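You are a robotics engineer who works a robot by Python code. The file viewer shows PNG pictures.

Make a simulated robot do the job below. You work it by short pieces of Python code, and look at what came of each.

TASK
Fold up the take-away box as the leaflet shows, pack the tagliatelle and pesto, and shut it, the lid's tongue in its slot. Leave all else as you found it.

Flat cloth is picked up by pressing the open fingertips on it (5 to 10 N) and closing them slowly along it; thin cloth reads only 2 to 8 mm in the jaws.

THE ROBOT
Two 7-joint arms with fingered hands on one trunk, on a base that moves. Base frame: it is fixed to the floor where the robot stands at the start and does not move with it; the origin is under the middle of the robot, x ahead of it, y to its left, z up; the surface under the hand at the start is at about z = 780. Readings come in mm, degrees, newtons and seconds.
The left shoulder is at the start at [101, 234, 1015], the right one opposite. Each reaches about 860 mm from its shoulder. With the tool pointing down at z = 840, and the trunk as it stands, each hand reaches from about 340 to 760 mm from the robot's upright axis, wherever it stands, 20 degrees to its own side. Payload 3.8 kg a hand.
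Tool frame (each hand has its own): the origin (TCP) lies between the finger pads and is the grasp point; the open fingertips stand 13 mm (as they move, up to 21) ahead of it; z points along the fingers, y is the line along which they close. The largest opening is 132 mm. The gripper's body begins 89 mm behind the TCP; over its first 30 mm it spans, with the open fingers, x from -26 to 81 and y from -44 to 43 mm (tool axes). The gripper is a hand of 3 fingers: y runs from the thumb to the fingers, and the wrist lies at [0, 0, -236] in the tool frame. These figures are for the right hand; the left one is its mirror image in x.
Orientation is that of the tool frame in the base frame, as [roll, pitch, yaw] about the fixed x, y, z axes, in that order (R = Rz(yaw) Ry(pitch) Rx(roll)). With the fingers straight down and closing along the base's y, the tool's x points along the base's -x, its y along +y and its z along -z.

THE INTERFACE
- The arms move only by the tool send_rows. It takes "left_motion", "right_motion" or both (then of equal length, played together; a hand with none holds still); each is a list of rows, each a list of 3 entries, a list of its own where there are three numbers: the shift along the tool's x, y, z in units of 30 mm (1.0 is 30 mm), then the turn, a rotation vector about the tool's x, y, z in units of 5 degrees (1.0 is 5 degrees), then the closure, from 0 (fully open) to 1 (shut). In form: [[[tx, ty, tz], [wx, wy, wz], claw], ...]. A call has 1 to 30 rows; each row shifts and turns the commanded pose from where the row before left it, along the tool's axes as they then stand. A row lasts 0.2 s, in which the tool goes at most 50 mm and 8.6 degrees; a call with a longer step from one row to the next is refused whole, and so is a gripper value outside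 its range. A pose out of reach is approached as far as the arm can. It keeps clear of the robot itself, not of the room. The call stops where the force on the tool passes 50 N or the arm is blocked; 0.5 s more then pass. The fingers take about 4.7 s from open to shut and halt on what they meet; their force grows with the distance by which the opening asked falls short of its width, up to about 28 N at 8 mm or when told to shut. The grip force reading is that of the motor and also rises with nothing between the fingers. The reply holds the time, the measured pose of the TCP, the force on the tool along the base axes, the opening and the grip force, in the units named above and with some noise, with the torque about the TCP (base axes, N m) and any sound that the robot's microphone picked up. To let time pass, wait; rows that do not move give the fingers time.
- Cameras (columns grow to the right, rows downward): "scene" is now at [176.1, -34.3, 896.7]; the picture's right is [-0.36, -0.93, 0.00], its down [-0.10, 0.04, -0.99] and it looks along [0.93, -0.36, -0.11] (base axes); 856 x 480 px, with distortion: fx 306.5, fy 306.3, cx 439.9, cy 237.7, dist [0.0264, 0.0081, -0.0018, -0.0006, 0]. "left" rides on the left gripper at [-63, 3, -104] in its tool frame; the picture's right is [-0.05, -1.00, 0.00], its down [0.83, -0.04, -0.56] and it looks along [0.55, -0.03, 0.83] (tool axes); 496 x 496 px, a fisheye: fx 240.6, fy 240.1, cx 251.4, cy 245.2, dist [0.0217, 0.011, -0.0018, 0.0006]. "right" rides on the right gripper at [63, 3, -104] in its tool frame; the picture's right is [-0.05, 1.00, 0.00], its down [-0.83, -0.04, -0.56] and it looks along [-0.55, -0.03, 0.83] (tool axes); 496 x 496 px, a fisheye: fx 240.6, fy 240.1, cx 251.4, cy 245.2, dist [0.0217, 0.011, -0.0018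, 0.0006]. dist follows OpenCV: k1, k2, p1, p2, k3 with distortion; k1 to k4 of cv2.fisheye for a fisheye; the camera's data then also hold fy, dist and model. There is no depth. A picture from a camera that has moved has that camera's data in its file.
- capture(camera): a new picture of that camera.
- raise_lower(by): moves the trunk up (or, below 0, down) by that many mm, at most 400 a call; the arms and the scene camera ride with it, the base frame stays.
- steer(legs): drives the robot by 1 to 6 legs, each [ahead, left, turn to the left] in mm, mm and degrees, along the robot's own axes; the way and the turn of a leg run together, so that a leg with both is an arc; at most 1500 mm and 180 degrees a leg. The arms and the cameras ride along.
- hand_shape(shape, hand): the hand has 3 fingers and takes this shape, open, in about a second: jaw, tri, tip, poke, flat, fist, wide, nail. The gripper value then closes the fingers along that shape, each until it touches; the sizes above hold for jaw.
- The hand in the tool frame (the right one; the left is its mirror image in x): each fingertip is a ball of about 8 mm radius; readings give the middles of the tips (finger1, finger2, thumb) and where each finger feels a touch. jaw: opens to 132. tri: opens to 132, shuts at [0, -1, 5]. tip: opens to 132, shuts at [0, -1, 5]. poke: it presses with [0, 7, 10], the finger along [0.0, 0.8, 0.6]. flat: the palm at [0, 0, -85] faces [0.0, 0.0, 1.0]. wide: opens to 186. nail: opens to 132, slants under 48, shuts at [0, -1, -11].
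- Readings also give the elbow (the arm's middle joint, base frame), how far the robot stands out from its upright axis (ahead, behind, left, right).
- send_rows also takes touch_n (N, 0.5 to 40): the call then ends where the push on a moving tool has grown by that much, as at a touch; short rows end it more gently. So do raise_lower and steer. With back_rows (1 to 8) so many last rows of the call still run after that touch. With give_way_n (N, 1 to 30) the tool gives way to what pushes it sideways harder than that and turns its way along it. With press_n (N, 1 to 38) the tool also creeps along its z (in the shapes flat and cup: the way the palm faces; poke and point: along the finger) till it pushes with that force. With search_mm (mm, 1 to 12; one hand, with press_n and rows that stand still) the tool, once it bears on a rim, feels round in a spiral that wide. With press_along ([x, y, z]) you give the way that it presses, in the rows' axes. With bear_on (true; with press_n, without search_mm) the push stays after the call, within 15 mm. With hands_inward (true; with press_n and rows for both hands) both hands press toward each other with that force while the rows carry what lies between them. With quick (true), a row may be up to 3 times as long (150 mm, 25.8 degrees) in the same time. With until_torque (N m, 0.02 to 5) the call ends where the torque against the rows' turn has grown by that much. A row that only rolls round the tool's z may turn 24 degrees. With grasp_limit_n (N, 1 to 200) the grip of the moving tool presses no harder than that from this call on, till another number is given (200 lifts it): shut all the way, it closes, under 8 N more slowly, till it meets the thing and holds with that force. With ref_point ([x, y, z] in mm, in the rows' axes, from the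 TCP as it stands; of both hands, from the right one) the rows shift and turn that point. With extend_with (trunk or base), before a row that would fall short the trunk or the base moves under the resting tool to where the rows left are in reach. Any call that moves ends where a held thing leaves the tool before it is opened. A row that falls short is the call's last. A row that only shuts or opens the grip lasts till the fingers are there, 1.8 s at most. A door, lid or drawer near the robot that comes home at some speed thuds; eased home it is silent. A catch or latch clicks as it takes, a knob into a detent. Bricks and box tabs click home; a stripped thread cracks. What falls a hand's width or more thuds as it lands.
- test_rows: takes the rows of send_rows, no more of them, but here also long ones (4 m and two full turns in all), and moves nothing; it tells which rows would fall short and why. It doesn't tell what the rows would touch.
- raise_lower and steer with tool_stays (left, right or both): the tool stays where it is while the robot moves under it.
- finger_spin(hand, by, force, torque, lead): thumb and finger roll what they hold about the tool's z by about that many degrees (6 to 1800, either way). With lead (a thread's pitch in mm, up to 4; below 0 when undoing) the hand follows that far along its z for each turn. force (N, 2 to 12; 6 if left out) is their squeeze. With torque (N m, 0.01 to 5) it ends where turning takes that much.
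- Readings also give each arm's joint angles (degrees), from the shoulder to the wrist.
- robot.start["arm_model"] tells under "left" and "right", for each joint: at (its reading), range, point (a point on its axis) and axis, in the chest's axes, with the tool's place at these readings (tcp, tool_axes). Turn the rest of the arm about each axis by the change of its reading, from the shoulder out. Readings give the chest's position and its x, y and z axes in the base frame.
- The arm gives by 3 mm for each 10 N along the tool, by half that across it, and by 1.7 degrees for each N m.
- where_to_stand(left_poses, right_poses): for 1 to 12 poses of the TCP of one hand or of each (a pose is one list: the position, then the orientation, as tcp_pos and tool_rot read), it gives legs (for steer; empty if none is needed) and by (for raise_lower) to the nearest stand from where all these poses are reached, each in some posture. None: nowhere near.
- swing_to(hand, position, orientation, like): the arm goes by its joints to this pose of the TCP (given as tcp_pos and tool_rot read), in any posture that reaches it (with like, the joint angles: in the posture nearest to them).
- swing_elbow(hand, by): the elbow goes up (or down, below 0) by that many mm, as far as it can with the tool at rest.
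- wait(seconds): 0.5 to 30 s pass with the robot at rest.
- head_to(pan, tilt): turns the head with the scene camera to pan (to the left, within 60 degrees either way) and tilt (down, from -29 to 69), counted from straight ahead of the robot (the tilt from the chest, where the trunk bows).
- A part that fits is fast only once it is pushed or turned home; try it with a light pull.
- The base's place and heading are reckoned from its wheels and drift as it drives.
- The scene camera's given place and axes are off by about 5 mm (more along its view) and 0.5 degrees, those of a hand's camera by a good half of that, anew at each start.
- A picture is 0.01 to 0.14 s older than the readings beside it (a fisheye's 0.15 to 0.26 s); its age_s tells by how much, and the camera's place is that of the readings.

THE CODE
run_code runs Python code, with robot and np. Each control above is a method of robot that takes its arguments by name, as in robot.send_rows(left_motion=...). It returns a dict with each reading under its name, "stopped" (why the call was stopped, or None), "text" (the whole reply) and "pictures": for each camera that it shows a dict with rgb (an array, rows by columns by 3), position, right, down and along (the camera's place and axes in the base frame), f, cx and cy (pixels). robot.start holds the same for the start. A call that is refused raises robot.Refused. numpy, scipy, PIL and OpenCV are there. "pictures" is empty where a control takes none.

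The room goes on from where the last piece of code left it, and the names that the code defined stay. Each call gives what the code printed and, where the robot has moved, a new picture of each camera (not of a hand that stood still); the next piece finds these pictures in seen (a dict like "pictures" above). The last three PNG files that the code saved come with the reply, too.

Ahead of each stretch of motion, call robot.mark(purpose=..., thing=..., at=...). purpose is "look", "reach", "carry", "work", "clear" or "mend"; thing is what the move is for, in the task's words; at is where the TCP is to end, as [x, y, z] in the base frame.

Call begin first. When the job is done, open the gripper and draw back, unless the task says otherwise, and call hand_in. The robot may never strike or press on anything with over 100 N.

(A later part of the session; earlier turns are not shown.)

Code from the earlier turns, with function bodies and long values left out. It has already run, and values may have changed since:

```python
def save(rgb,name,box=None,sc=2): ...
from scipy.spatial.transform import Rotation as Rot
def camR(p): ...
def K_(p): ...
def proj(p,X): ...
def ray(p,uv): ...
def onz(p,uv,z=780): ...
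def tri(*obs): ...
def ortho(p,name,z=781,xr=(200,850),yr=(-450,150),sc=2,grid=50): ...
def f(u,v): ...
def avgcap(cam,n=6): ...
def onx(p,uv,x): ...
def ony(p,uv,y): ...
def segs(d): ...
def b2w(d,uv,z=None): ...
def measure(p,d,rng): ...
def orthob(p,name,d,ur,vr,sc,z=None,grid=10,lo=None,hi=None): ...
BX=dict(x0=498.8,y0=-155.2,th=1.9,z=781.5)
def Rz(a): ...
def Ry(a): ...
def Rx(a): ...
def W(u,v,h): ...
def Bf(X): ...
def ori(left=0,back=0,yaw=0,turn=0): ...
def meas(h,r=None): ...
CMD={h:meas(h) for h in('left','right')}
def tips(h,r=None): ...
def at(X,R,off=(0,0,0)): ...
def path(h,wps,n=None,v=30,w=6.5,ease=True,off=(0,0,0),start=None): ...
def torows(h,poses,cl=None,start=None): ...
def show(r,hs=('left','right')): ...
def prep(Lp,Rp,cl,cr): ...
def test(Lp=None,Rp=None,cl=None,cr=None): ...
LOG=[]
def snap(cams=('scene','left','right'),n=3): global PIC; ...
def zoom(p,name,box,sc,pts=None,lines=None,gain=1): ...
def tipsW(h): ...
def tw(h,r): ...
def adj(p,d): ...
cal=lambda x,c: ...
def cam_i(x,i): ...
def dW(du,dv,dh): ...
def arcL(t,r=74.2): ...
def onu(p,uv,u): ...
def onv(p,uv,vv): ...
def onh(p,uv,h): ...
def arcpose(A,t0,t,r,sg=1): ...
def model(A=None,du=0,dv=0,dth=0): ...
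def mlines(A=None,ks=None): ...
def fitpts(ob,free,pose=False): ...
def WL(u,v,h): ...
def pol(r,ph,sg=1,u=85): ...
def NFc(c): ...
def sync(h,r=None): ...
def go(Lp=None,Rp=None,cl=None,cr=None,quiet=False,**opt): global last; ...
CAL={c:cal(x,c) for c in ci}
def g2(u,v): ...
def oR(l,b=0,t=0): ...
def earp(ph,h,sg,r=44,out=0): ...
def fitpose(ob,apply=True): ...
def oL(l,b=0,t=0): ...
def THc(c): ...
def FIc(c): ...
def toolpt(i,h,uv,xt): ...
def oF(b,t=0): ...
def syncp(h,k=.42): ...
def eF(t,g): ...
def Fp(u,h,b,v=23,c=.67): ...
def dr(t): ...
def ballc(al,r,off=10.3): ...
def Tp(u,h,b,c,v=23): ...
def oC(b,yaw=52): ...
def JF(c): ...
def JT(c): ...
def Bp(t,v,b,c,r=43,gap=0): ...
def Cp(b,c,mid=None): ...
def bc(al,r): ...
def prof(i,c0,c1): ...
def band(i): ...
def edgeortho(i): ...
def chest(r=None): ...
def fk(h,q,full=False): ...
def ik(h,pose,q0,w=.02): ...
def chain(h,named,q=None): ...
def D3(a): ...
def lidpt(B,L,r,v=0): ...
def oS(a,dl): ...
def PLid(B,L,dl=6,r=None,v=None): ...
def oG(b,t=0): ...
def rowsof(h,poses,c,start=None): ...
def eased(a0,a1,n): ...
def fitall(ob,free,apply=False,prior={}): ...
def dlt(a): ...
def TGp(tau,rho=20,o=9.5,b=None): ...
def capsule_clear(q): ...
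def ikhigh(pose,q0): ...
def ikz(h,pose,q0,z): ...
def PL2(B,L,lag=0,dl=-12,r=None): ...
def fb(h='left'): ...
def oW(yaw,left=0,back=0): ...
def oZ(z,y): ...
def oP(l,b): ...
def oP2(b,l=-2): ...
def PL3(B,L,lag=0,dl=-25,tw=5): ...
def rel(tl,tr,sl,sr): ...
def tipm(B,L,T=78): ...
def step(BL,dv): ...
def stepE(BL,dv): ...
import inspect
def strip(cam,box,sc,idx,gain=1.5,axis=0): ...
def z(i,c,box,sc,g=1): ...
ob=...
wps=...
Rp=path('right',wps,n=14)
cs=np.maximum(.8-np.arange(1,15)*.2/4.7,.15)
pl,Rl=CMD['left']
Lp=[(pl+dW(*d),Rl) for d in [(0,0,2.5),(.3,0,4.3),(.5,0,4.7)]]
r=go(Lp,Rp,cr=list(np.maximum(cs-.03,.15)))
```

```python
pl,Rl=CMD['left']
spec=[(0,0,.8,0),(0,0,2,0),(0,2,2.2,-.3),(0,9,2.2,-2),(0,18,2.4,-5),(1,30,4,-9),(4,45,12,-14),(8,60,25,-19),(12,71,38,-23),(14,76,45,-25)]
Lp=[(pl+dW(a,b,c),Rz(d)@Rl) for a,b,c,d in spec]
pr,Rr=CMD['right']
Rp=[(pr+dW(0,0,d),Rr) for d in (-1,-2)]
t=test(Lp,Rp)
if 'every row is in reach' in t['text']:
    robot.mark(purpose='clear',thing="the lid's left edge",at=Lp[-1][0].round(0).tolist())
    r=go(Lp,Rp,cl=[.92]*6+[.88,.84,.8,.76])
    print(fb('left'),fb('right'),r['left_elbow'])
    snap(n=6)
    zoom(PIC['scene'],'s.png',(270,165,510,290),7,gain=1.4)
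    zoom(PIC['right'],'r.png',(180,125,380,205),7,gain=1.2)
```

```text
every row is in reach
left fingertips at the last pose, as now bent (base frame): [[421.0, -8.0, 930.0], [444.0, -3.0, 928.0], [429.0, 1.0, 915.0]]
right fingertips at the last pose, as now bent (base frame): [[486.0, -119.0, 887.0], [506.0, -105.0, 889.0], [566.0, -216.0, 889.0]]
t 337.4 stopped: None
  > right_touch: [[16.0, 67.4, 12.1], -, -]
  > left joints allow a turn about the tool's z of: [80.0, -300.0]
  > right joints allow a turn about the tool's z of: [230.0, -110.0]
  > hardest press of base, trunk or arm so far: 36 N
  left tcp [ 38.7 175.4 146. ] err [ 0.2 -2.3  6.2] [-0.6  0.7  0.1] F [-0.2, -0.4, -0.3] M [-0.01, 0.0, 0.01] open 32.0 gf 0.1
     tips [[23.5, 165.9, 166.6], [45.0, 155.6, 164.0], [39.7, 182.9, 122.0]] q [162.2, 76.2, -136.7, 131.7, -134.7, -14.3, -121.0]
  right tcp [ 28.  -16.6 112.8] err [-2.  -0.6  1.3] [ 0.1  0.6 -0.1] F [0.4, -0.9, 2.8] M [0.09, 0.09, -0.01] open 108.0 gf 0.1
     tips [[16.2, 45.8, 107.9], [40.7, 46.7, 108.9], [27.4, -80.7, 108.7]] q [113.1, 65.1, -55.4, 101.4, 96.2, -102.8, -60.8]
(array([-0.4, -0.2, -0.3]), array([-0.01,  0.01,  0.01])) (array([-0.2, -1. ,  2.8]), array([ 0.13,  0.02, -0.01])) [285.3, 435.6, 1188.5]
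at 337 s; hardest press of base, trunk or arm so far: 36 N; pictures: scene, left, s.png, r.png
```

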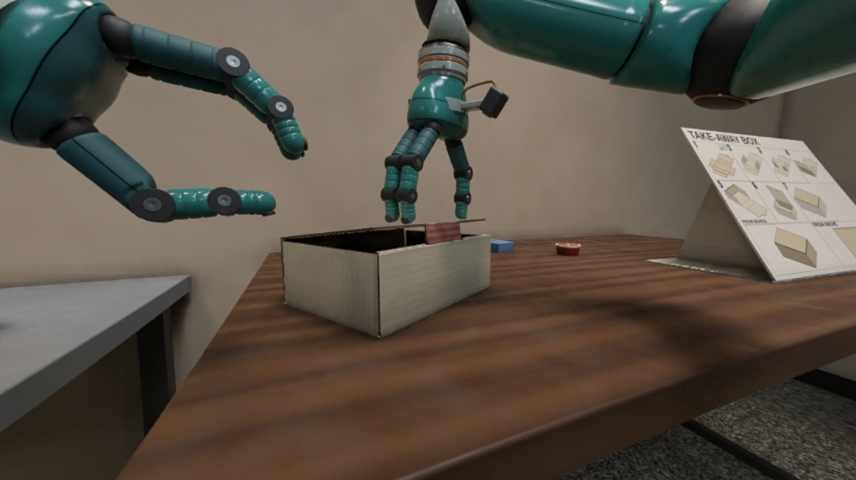

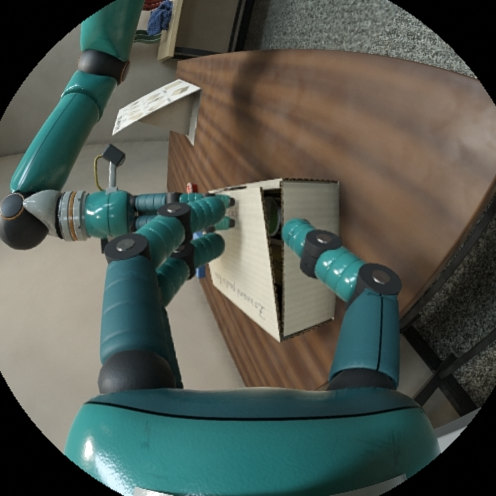

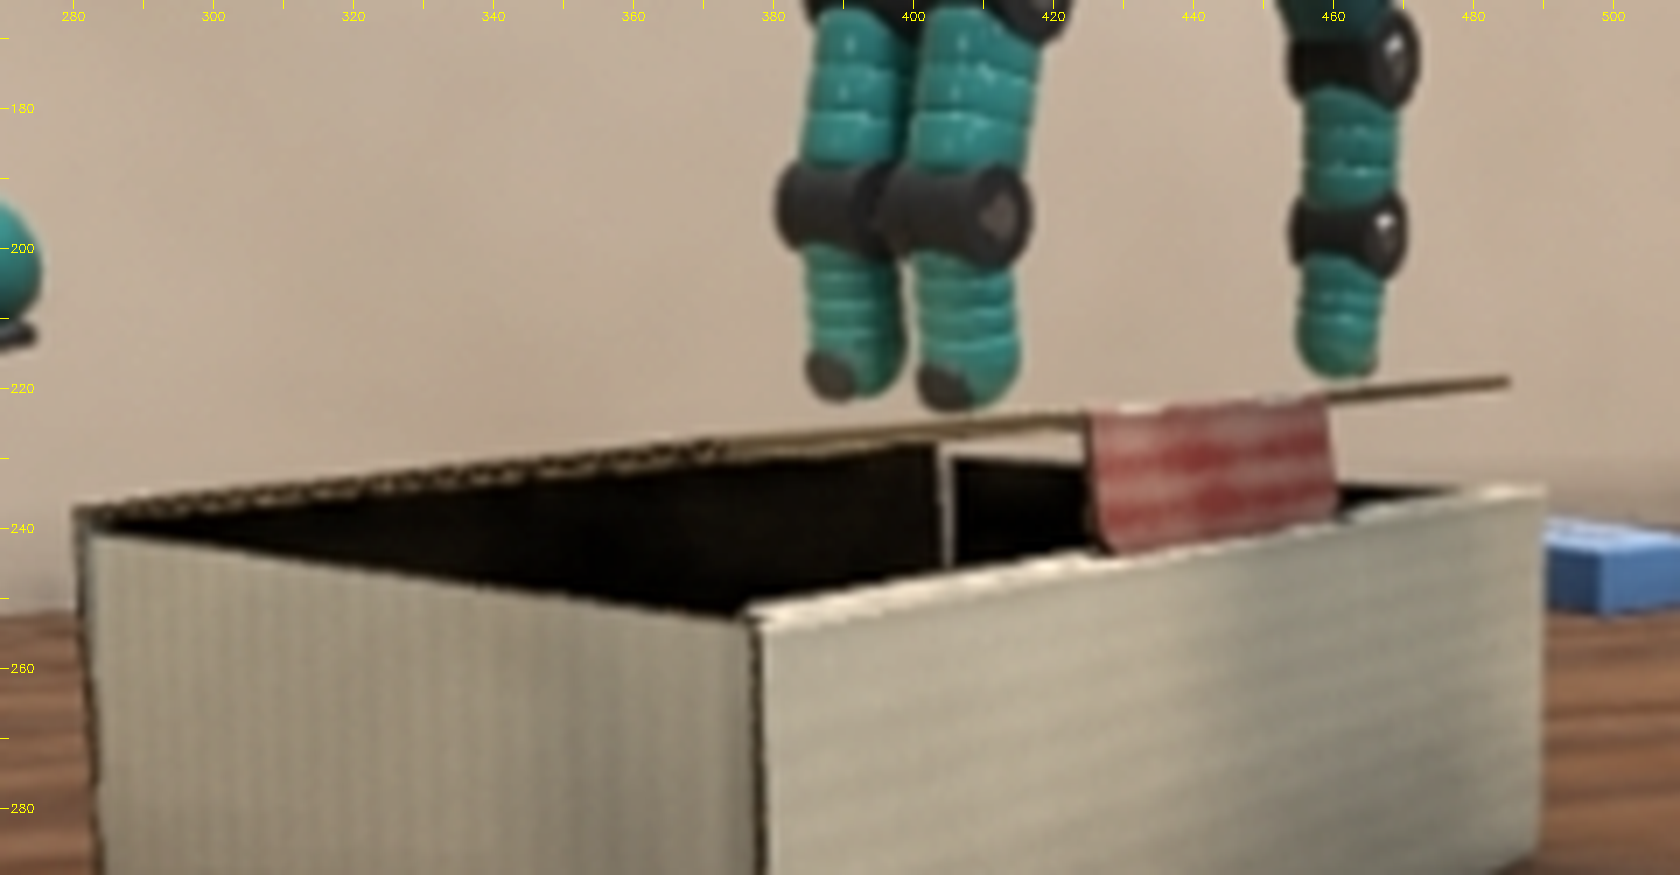

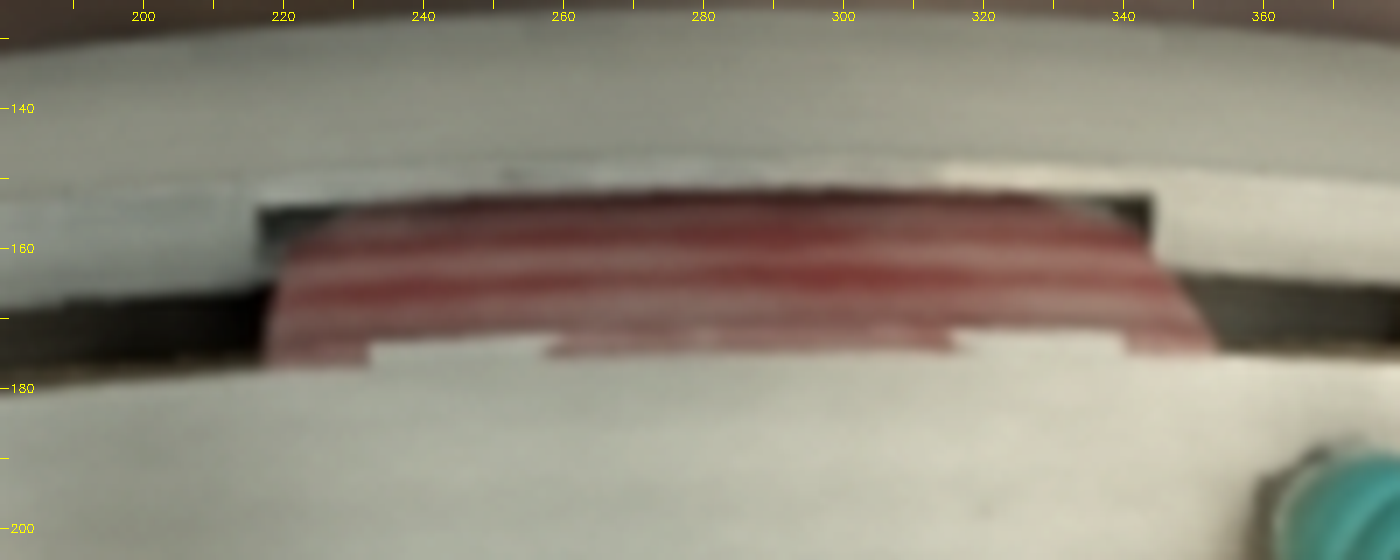

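```python
pr,Rr=CMD['right']
ds=[(-2,-1),(-3.5,-4),(-4.5,-8),(-5,-12.5),(-5.2,-17),(-5.3,-20.5),(-5.3,-23),(-5.3,-24.5)]
Rp=[(pr+dW(a,0,b),ori(left=-.7*k/8,back=4-2*k/8)) for k,(a,b) in enumerate(ds,1)]
p,R=Rp[-1]; print(Bf(p+R@JT(.15)).round(1),Bf(p+R@JF(.15)).round(1))
robot.mark(purpose='work',thing="the lid, pressed shut with its tongue in the slot",at=Rp[-1][0].round(0).tolist())
r=go(None,Rp,touch_n=13)
print(fb('right'))
snap(n=6)
zoom(PIC['scene'],'s.png',(270,185,510,345),7,gain=1.4)
zoom(PIC['right'],'r.png',(80,100,460,260),4,gain=1.1)
```

```text
[ 24.9 -81.   82.2] [24.8 48.5 82.8]
t 339.5 stopped: None
  > right_touch: [[16.7, 66.5, 13.5], -, [5.8, -70.2, 12.2]]
  > right joints allow a turn about the tool's z of: [230.0, -110.0]
  > hardest press of base, trunk or arm so far: 36 N
  left tcp [ 39.6 176.1 144.9] err [ 1.  -1.6  5.1] [-0.5  0.8  0.3] F [0.0, -0.2, -0.5] M [-0.01, 0.02, 0.02] open 32.0 gf 0.0
     tips [[24.4, 166.6, 165.5], [45.9, 156.3, 162.9], [40.5, 183.7, 120.9]] q [161.9, 76.2, -136.5, 131.8, -134.5, -14.1, -121.1]
  right tcp [ 24.3 -18.1  95.6] err [-0.4 -2.1  8.6] [ 0.1 -0.3 -0.1] F [0.7, 1.7, 12.6] M [-0.21, -0.06, -0.03] open 109.6 gf 0.1
     tips [[12.9, 44.7, 90.2], [36.8, 45.2, 91.7], [23.6, -82.1, 91.3]] q [111.8, 65.4, -57.1, 102.1, 96.0, -101.5, -60.9]
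(array([ 1.5,  1. , 12.6]), array([-0.21,  0.07, -0.03]))
at 340 s; hardest press of base, trunk or arm so far: 36 N; pictures: scene, right, s.png, r.png
```

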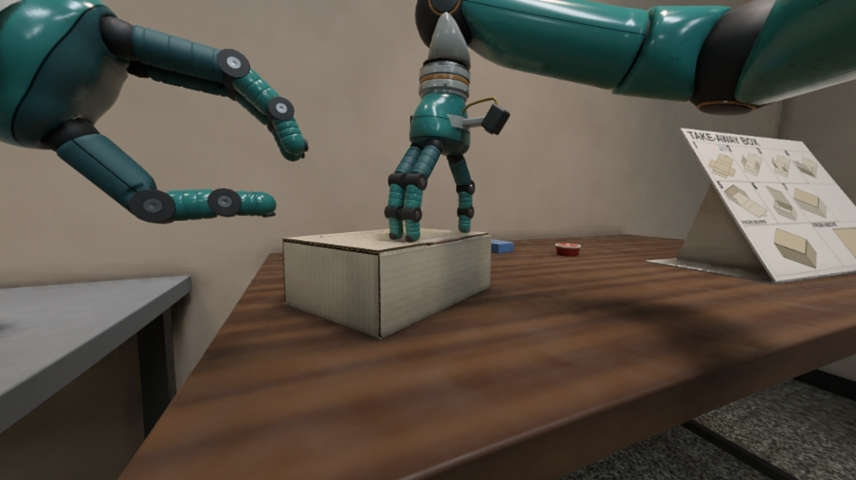

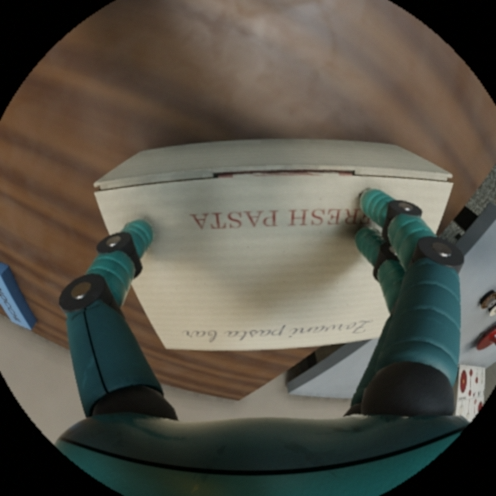

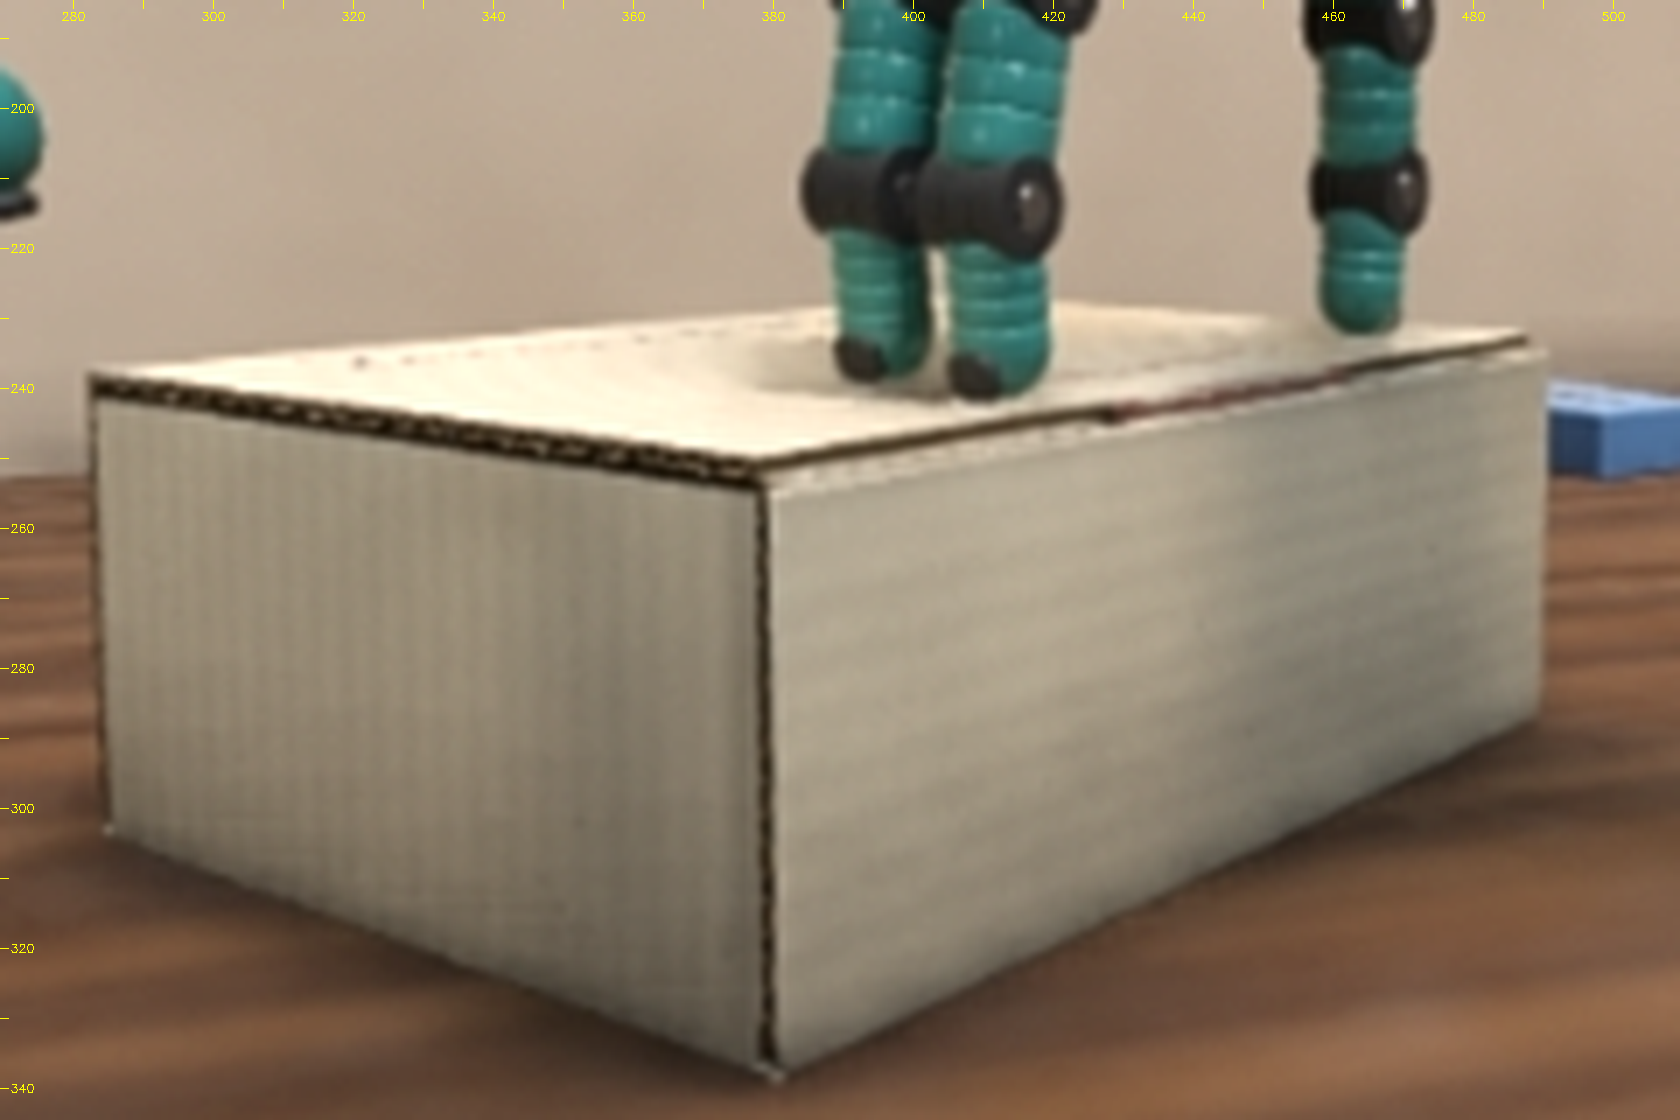

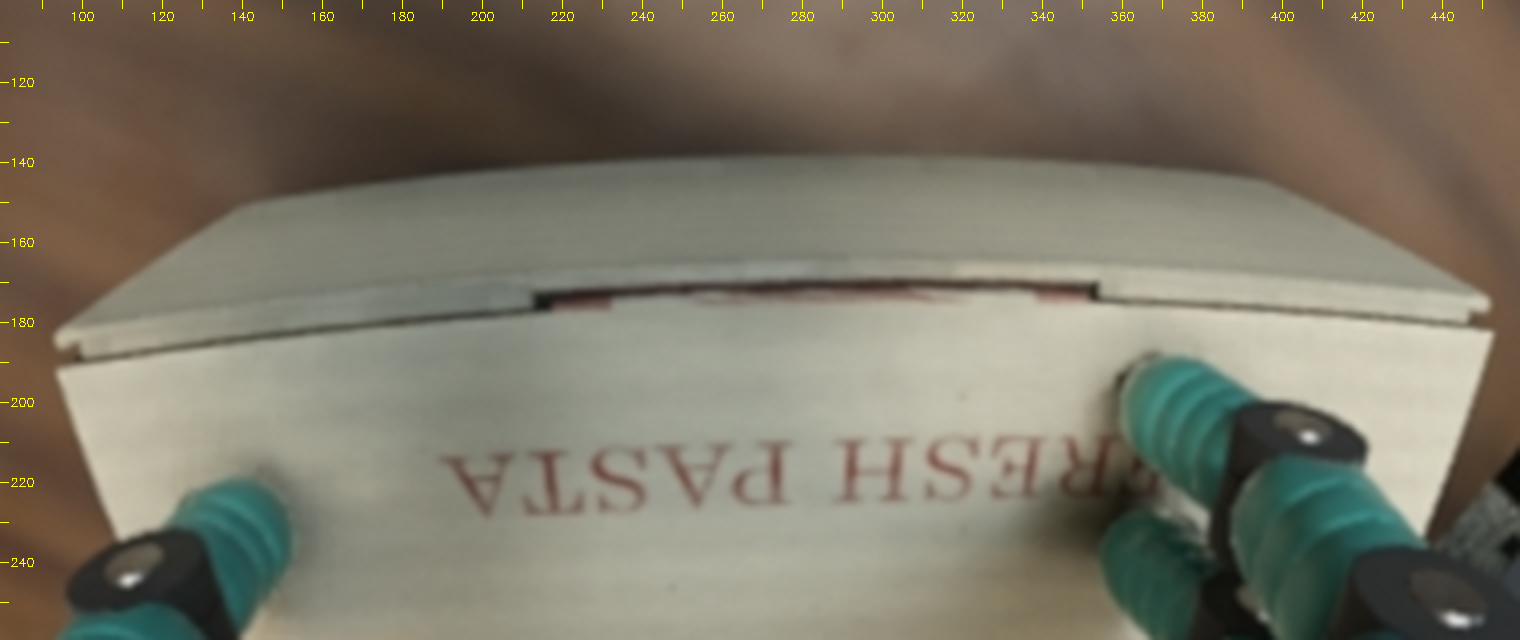

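```python
pr,Rr=CMD['right']
tt=eased(0,1,12)
Rp=[(pr+np.array([0,-4,0])*t,Rz(-33*t)@Rr) for t in tt]
t=test(None,Rp)
if 'every row is in reach' in t['text']:
    robot.mark(purpose='work',thing="the box, lid held down and set straight as it lay",at=Rp[-1][0].round(0).tolist())
    r=go(None,Rp,until_torque=1.5)
    print(fb('right'))
    snap(n=4)
    zoom(PIC['scene'],'s.png',(290,185,560,345),6,gain=1.4)
```

```text
every row is in reach
right fingertips at the last pose, as now bent (base frame): [[513.0, -109.0, 862.0], [537.0, -108.0, 864.0], [528.0, -235.0, 863.0]]
t 342.3 stopped: None
  > right_touch: [[16.2, 68.8, 13.6], -, -]
  > right joints allow a turn about the tool's z of: [200.0, -140.0]
  > hardest press of base, trunk or arm so far: 36 N
  left tcp [ 39.2 175.9 145.2] err [ 0.6 -1.8  5.4] [-0.5  0.7  0.2] F [0.9, 0.7, 0.1] M [0.02, 0.0, 0.02] open 32.0 gf 0.1
     tips [[23.9, 166.4, 165.8], [45.5, 156.1, 163.2], [40.1, 183.4, 121.2]] q [162.0, 76.2, -136.5, 131.8, -134.5, -14.2, -121.1]
  right tcp [ 20.4 -18.6  92.3] err [-2.   0.7  5.3] [1.2 0.7 0.5] F [-4.0, -0.6, 9.1] M [0.63, 0.21, 0.28] open 109.1 gf 0.1
     tips [[45.1, 41.6, 89.9], [64.9, 28.3, 89.6], [-14.5, -72.2, 86.6]] q [111.1, 66.2, -56.9, 102.8, 96.3, -101.2, -28.6]
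(array([-3.6,  1.8,  9.1]), array([ 0.64, -0.18,  0.28]))
at 342 s; hardest press of base, trunk or arm so far: 36 N; pictures: scene, right, s.png
```

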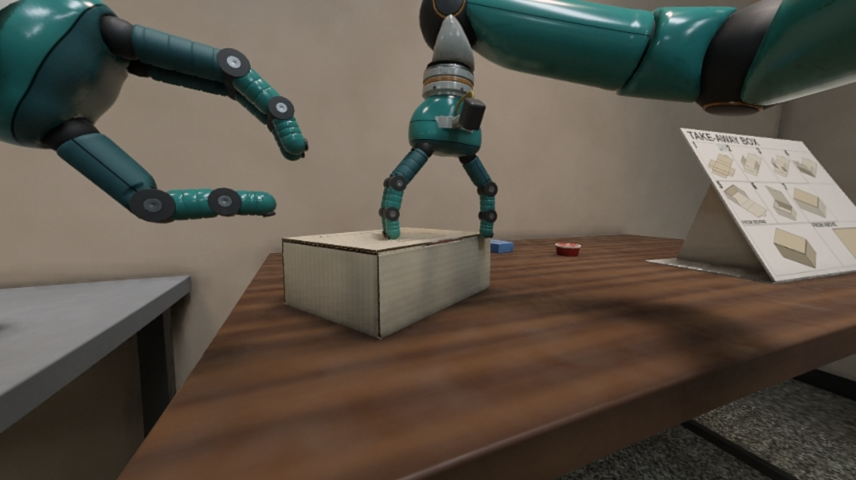

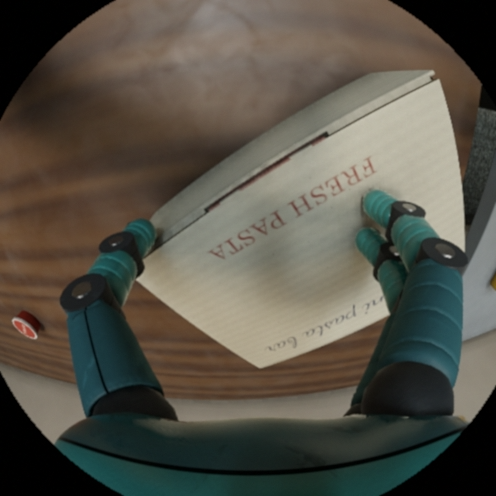

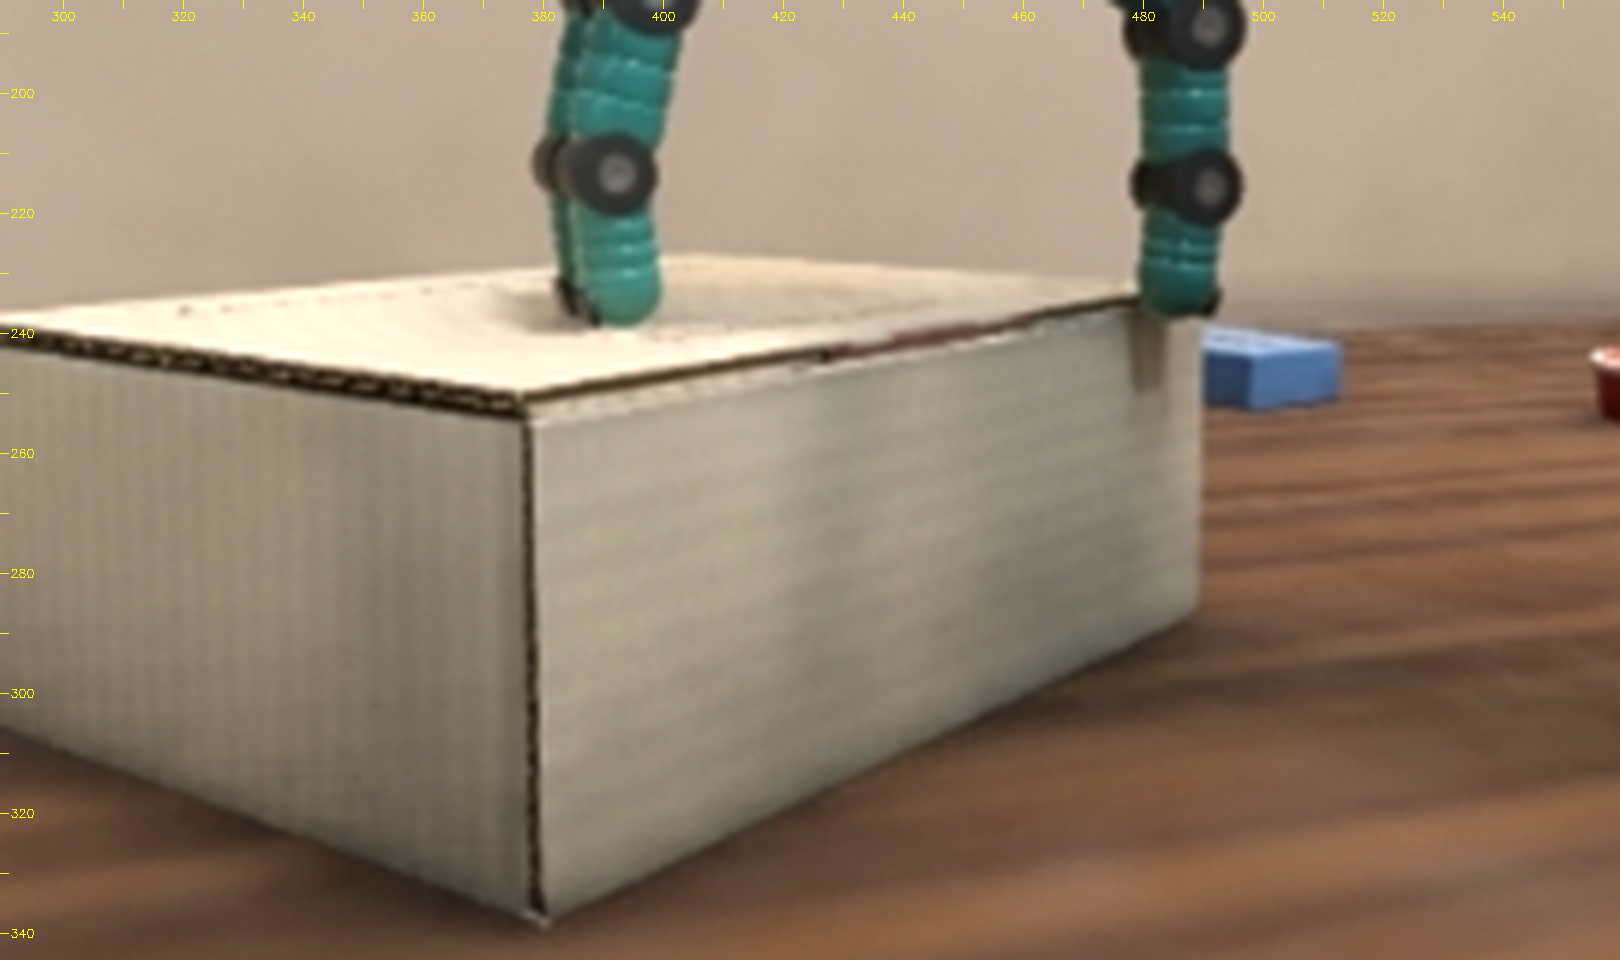

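```python
Rn=ori(left=14,back=2,turn=-33); F2=JF(.15)+np.array([-12,0,0])
pr,Rr=CMD['right']
wps=[(pr+np.array([0,0,14]),Rr),at(W(105,78,112),ori(left=7,back=2,turn=-33),F2),at(W(143,124,101),Rn,F2),at(W(146,125,66),Rn,F2)]
Rp=path('right',wps,off=F2,v=20)
for p,R in Rp: print(Bf(p+R@JT(.15)).round(0),Bf(p+R@F2).round(0),Bf(p+R@(JF(.15)+[12,0,0])).round(0))
pl,Rl=CMD['left']
Lp=path('left',[(pl+np.array([0,100,45]),Rl)],n=8)
t=test(Lp,Rp)
if 'every row is in reach' in t['text']:
    robot.mark(purpose='reach',thing="the box's far left corner, to set it straight",at=Rp[-1][0].round(0).tolist())
    r=go(Lp,Rp,cl=0.0)
    print(fb('right'),r['left_elbow'])
    snap(n=4)
    zoom(PIC['scene'],'s.png',(250,185,520,345),6,gain=1.4)
```

```text
[-13. -74.  92.] [68. 28. 93.] [48. 41. 92.]
[-11. -71. 104.] [ 70.  31. 102.] [ 50.  44. 101.]
[ -2. -58. 114.] [ 79.  44. 107.] [ 59.  57. 106.]
[ 11. -41. 122.] [ 92.  61. 111.] [ 72.  74. 110.]
[ 24. -24. 128.] [104.  77. 112.] [ 84.  90. 111.]
[ 36.  -8. 132.] [117.  93. 111.] [ 96. 106. 110.]
[ 50.  10. 133.] [130. 110. 108.] [110. 123. 107.]
[ 61.  23. 133.] [141. 122. 104.] [121. 135. 103.]
[ 65.  26. 128.] [144. 125.  96.] [124. 138.  95.]
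[ 66.  27. 108.] [146. 125.  76.] [125. 138.  76.]
[67. 27. 98.] [146. 125.  66.] [126. 138.  65.]
left hand would fall short: row 4, 5, 6, 7, 8 (row 4: joint 1, 5 at its end (1 is at the shoulder); short by 5.0 mm and 0.0 degrees; another posture of the arm reaches the last pose; with extend_with the robot looks for a place from which the rows are in reach)
left fingertips at the last pose, as now bent (base frame): [[424.0, 85.0, 990.0], [447.0, 89.0, 987.0], [427.0, 109.0, 945.0]]
right fingertips at the last pose, as now bent (base frame): [[523.0, 17.0, 846.0], [547.0, 17.0, 847.0], [537.0, -106.0, 879.0]]
at 342 s; hardest press of base, trunk or arm so far: 36 N; pictures: scene
```

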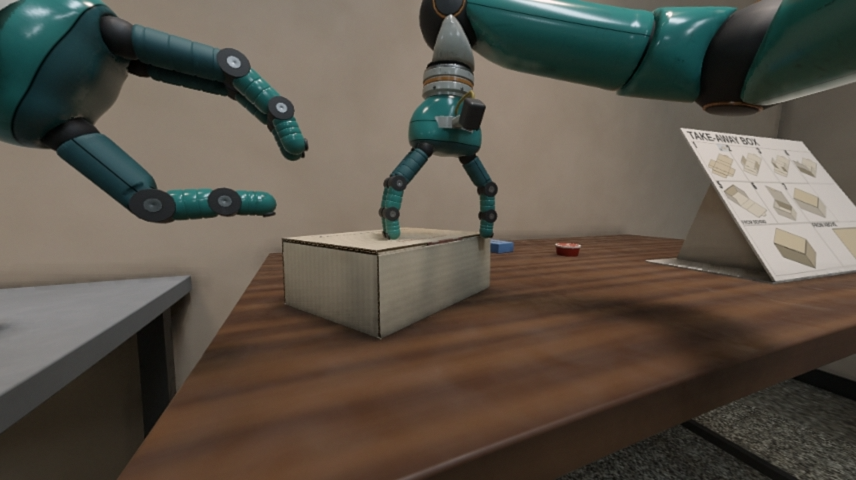

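```python
pl,Rl=CMD['left']
for d,yw,dn in [((0,100,45),20,0),((0,100,45),0,25),((10,110,35),25,20),((0,110,30),35,10),((0,100,45),-15,15)]:
    ax=np.cross([0,0,1],Rl[:,2]); ax/=np.linalg.norm(ax)
    R=Rz(yw)@Rot.from_rotvec(ax*np.radians(dn)).as_matrix()@Rl
    Lp=path('left',[(pl+np.array(d),R)],n=8); print(d,yw,dn,'wrist',(Lp[-1][0]-236*R[:,2]).round(0)); _=test(Lp,None)
```

```text
(0, 100, 45) 20 0 wrist [ 332.  290. 1070.]
left hand would fall short: row 4, 5, 6, 7, 8 (row 4: joint 1, 5 at its end (1 is at the shoulder); short by 9.0 mm and 1.0 degrees; another posture of the arm reaches the last pose; with extend_with the robot looks for a place from which the rows are in reach)
left fingertips at the last pose, as now bent (base frame): [[430.0, 83.0, 990.0], [450.0, 95.0, 987.0], [425.0, 107.0, 946.0]]
(0, 100, 45) 0 25 wrist [ 410.  248. 1149.]
left hand would fall short: row 3, 4, 5, 6, 7, 8 (row 3: joint 1, 5 at its end (1 is at the shoulder); short by 18.0 mm and 4.0 degrees; another posture of the arm reaches the last pose; with extend_with the robot looks for a place from which the rows are in reach)
left fingertips at the last pose, as now bent (base frame): [[424.0, 78.0, 982.0], [448.0, 83.0, 980.0], [425.0, 118.0, 951.0]]
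(10, 110, 35) 25 20 wrist [ 352.  250. 1126.]
left hand would fall short: row 3, 4, 5, 6, 7, 8 (row 3: joint 1, 5 at its end (1 is at the shoulder); short by 16.0 mm and 4.0 degrees; another posture of the arm reaches the last pose; with extend_with the robot looks for a place from which the rows are in reach)
left fingertips at the last pose, as now bent (base frame): [[444.0, 88.0, 973.0], [463.0, 102.0, 971.0], [430.0, 123.0, 939.0]]
(0, 110, 30) 35 10 wrist [ 301.  252. 1090.]
left hand would fall short: row 3, 4, 5, 6, 7, 8 (row 3: joint 1, 5 at its end (1 is at the shoulder); short by 8.0 mm and 2.0 degrees; another posture of the arm reaches the last pose; with extend_with the robot looks for a place from which the rows are in reach)
left fingertips at the last pose, as now bent (base frame): [[437.0, 91.0, 972.0], [453.0, 108.0, 969.0], [420.0, 118.0, 932.0]]
(0, 100, 45) -15 15 wrist [ 452.  278. 1121.]
left hand would fall short: row 3, 4, 5, 6, 7, 8 (row 3: joint 1, 5 at its end (1 is at the shoulder); short by 8.0 mm and 1.0 degrees; another posture of the arm reaches the last pose; with extend_with the robot looks for a place from which the rows are in reach)
left fingertips at the last pose, as now bent (base frame): [[419.0, 82.0, 985.0], [443.0, 81.0, 983.0], [430.0, 115.0, 948.0]]
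at 342 s; hardest press of base, trunk or arm so far: 36 N; pictures: scene
```

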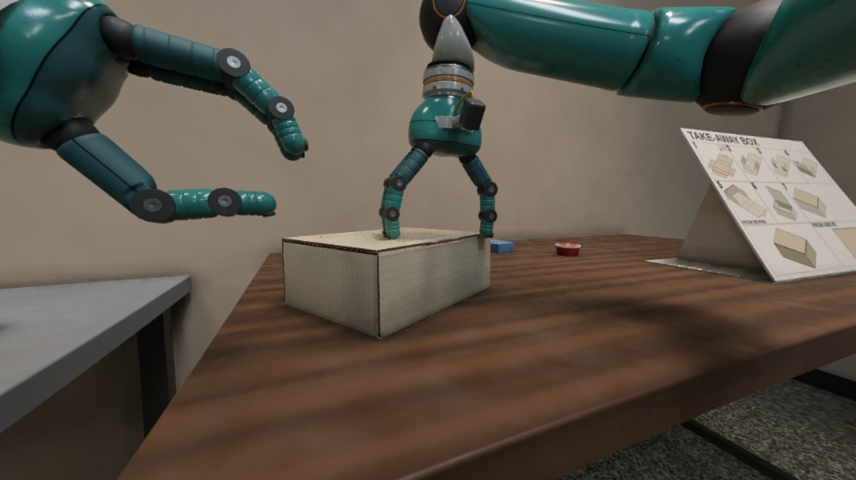

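```python
for d,yw,dn in [((0,100,0),0,0),((0,100,25),0,-10),((-15,100,20),-15,-8),((-25,100,10),-25,0)]:
    ax=np.cross([0,0,1],Rl[:,2]); ax/=np.linalg.norm(ax)
    R=Rz(yw)@Rot.from_rotvec(ax*np.radians(dn)).as_matrix()@Rl
    Lp=path('left',[(pl+np.array(d),R)],n=8); print(d,yw,dn,'wrist',(Lp[-1][0]-236*R[:,2]).round(0)); _=test(Lp,None)
```

```text
(0, 100, 0) 0 0 wrist [ 402.  312. 1025.]
left hand would fall short: row 6, 7, 8 (row 6: joint 1, 3, 5 at its end (1 is at the shoulder); short by 15.0 mm and 0.0 degrees; another posture of the arm reaches the last pose; with extend_with the robot looks for a place from which the rows are in reach)
left fingertips at the last pose, as now bent (base frame): [[423.0, 85.0, 945.0], [446.0, 89.0, 942.0], [426.0, 108.0, 900.0]]
(0, 100, 25) 0 -10 wrist [ 400.  327. 1011.]
every row is in reach
left fingertips at the last pose, as now bent (base frame): [[423.0, 88.0, 973.0], [447.0, 92.0, 970.0], [427.0, 104.0, 925.0]]
(-15, 100, 20) -15 -8 wrist [ 443.  324. 1014.]
every row is in reach
left fingertips at the last pose, as now bent (base frame): [[405.0, 90.0, 967.0], [428.0, 88.0, 965.0], [413.0, 105.0, 920.0]]
(-25, 100, 10) -25 0 wrist [ 468.  304. 1035.]
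left hand would fall short: row 6, 7, 8 (row 6: joint 3, 5 at its end (1 is at the shoulder); short by 15.0 mm and 3.0 degrees; another posture of the arm reaches the last pose; with extend_with the robot looks for a place from which the rows are in reach)
left fingertips at the last pose, as now bent (base frame): [[392.0, 89.0, 956.0], [415.0, 83.0, 953.0], [405.0, 109.0, 911.0]]
at 342 s; hardest press of base, trunk or arm so far: 36 N; pictures: scene
```

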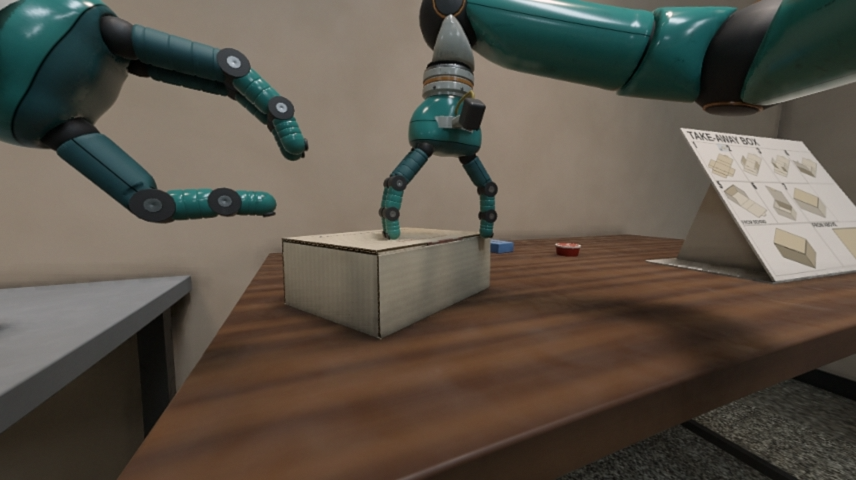

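```python
R=Rz(-8)@Rot.from_rotvec(ax*np.radians(-12)).as_matrix()@Rl
Lp=path('left',[(pl+np.array((-10,100,25)),R)],n=8)
t=test(Lp,Rp)
if 'every row is in reach' in t['text']:
    robot.mark(purpose='reach',thing="the box's far left corner, to set it straight",at=Rp[-1][0].round(0).tolist())
    r=go(Lp,Rp,cl=0.0)
    print(fb('right'),r['left_elbow'])
    snap(n=4)
    zoom(PIC['scene'],'s.png',(250,185,520,345),6,gain=1.4)
```

```text
every row is in reach
left fingertips at the last pose, as now bent (base frame): [[411.0, 90.0, 973.0], [435.0, 91.0, 970.0], [417.0, 103.0, 925.0]]
right fingertips at the last pose, as now bent (base frame): [[523.0, 17.0, 846.0], [547.0, 17.0, 847.0], [537.0, -106.0, 879.0]]
t 344.9 stopped: None
  > left joints allow a turn about the tool's z of: [60.0, -280.0]
  > right joints allow a turn about the tool's z of: [190.0, -150.0]
  > hardest press of base, trunk or arm so far: 36 N
  left tcp [ 87.  263.9 169.1] err [ 0.2 -2.   4.3] [-0.2  1.1  0.1] F [0.8, -0.7, 0.0] M [0.01, 0.03, -0.03] open 130.6 gf 0.2
     tips [[71.1, 246.4, 240.6], [91.1, 234.0, 237.9], [88.4, 280.9, 96.0]] q [158.8, 96.4, -140.4, 124.5, -164.0, -41.6, -106.0]
  right tcp [102.6  81.9  87.3] err [0.6 1.3 1.3] [-0.   0.4 -0.2] F [0.7, -0.2, -0.2] M [-0.01, -0.02, 0.01] open 109.0 gf 0.2
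     tips [[125.7, 136.9, 66.3], [146.3, 125.2, 67.4], [67.2, 29.7, 99.3]] q [135.1, 40.0, -86.3, 84.5, 100.8, -99.0, -18.8]
(array([ 0.5, -0.6, -0.2]), array([-0.02, -0.01,  0.01])) [220.9, 509.4, 1133.6]
at 345 s; hardest press of base, trunk or arm so far: 36 N; pictures: scene, right, left, s.png
```

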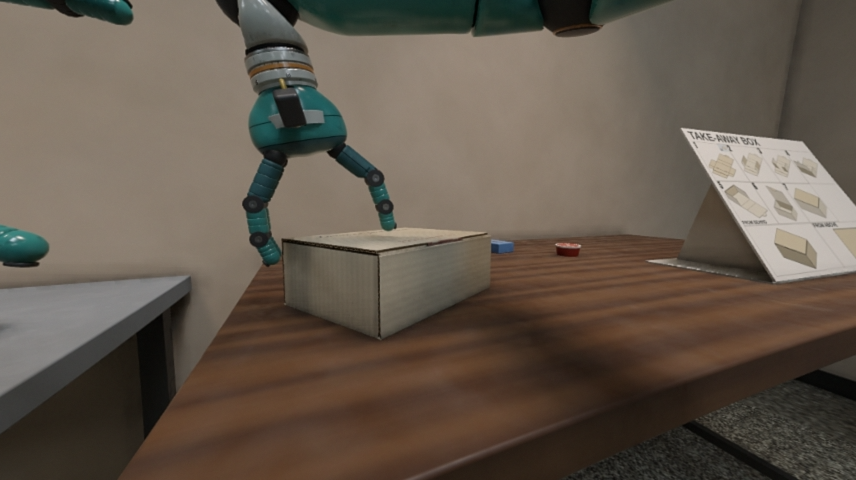

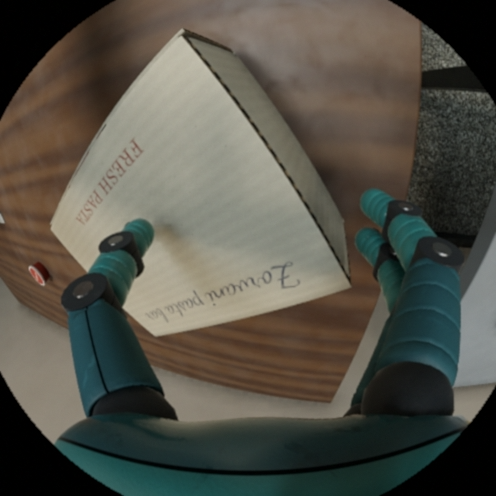

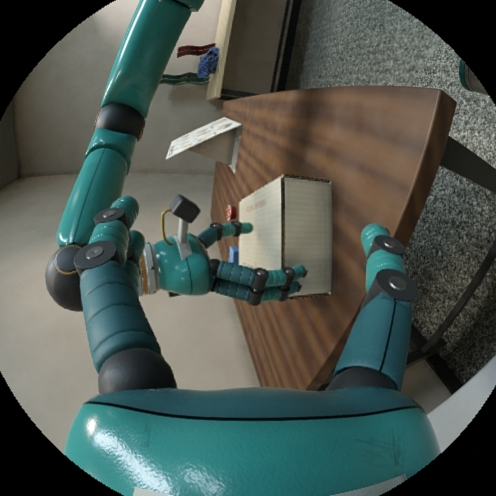

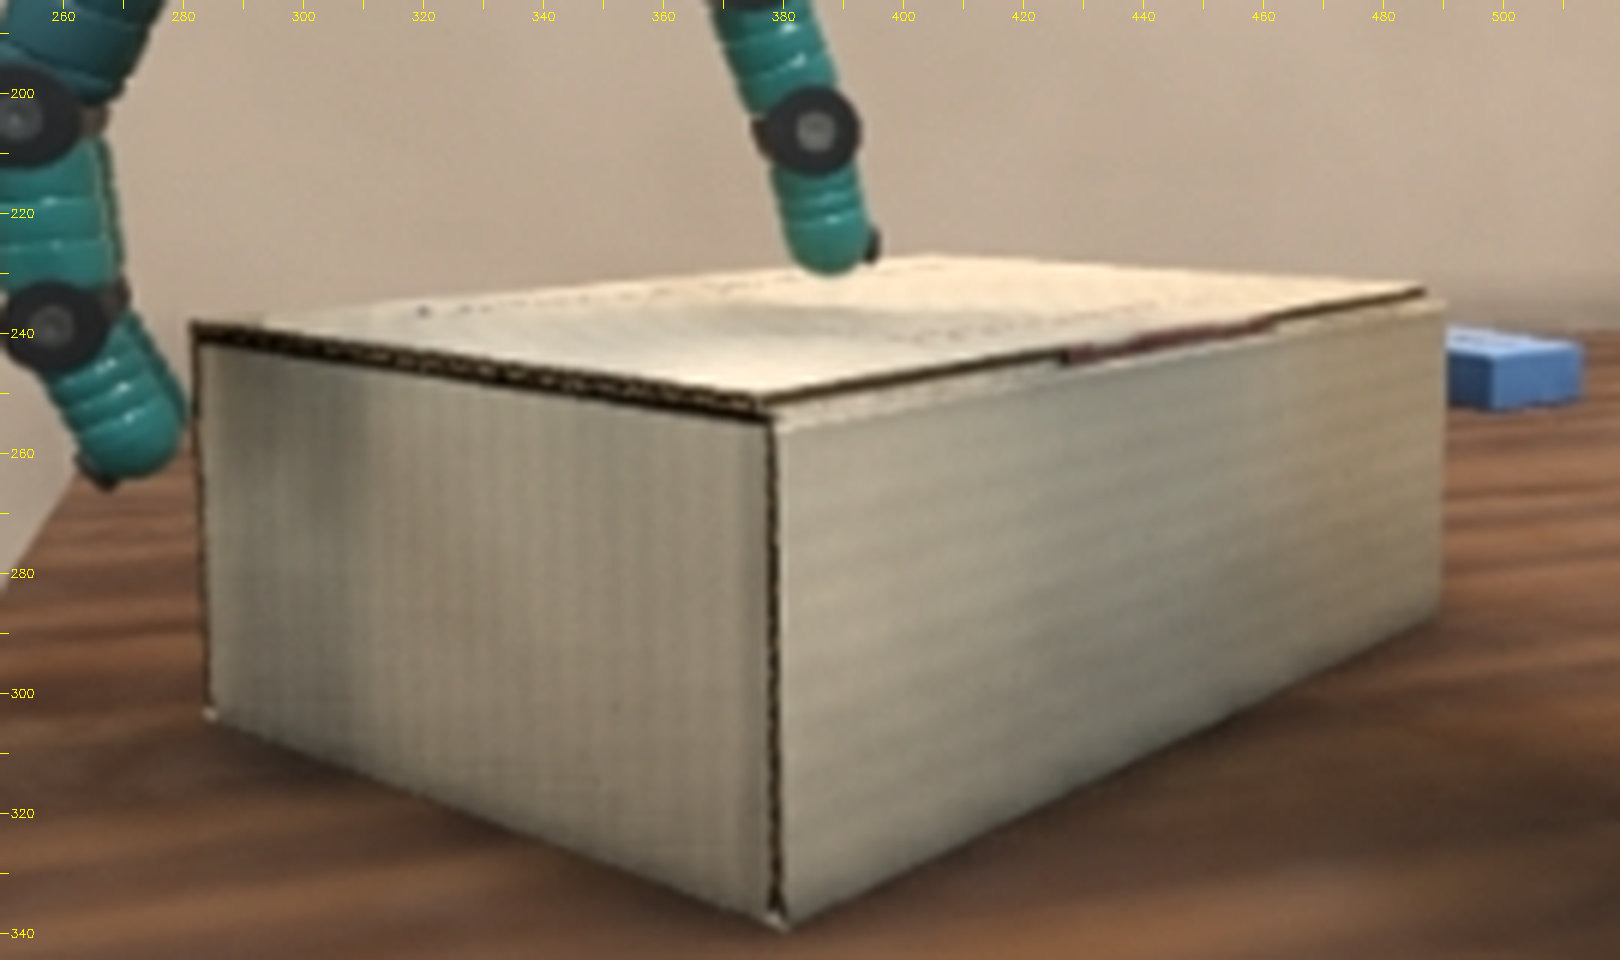

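```python
wps=[at(W(*x,66),Rn,F2) for x in [(149,115),(163,95),(175,73),(183,49)]]
Rp=path('right',wps,off=F2,v=11)
t=test(None,Rp)
if 'every row is in reach' in t['text']:
    robot.mark(purpose='work',thing="the box, slid back to where it lay",at=Rp[-1][0].round(0).tolist())
    r=go(None,Rp)
    print(fb('right'))
    snap(n=4)
    zoom(PIC['scene'],'s.png',(280,185,550,345),6,gain=1.4)
    zoom(PIC['right'],'r.png',(0,0,496,400),3)
```

```text
every row is in reach
right fingertips at the last pose, as now bent (base frame): [[596.0, -27.0, 845.0], [620.0, -25.0, 847.0], [610.0, -148.0, 878.0]]
t 346.9 stopped: None
  > right_touch: [-, [-13.2, 55.4, 6.9], -]
  > right joints allow a turn about the tool's z of: [210.0, -130.0]
  > hardest press of base, trunk or arm so far: 36 N
  left tcp [ 86.9 264.  169.2] err [ 0.2 -2.   4.4] [-0.2  1.1  0.1] F [0.2, -0.6, -0.4] M [-0.04, 0.0, 0.02] open 130.6 gf 0.2
     tips [[71.0, 246.4, 240.7], [91.1, 234.1, 238.0], [88.3, 280.9, 96.1]] q [158.8, 96.4, -140.4, 124.5, -164.0, -41.6, -106.0]
  right tcp [137.7   4.   85.8] err [-1.3 -0.5 -0.2] [ 0.2  0.5 -0.1] F [0.5, 0.6, 0.0] M [0.02, 0.0, 0.02] open 110.0 gf 0.1
     tips [[160.7, 59.2, 65.0], [179.8, 45.8, 66.8], [102.4, -48.3, 97.6]] q [132.5, 39.8, -86.6, 68.5, 96.4, -99.5, -35.1]
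(array([0.8, 0.2, 0. ]), array([ 0.02, -0.01,  0.02]))
at 347 s; hardest press of base, trunk or arm so far: 36 N; pictures: scene, right, s.png, r.png
```

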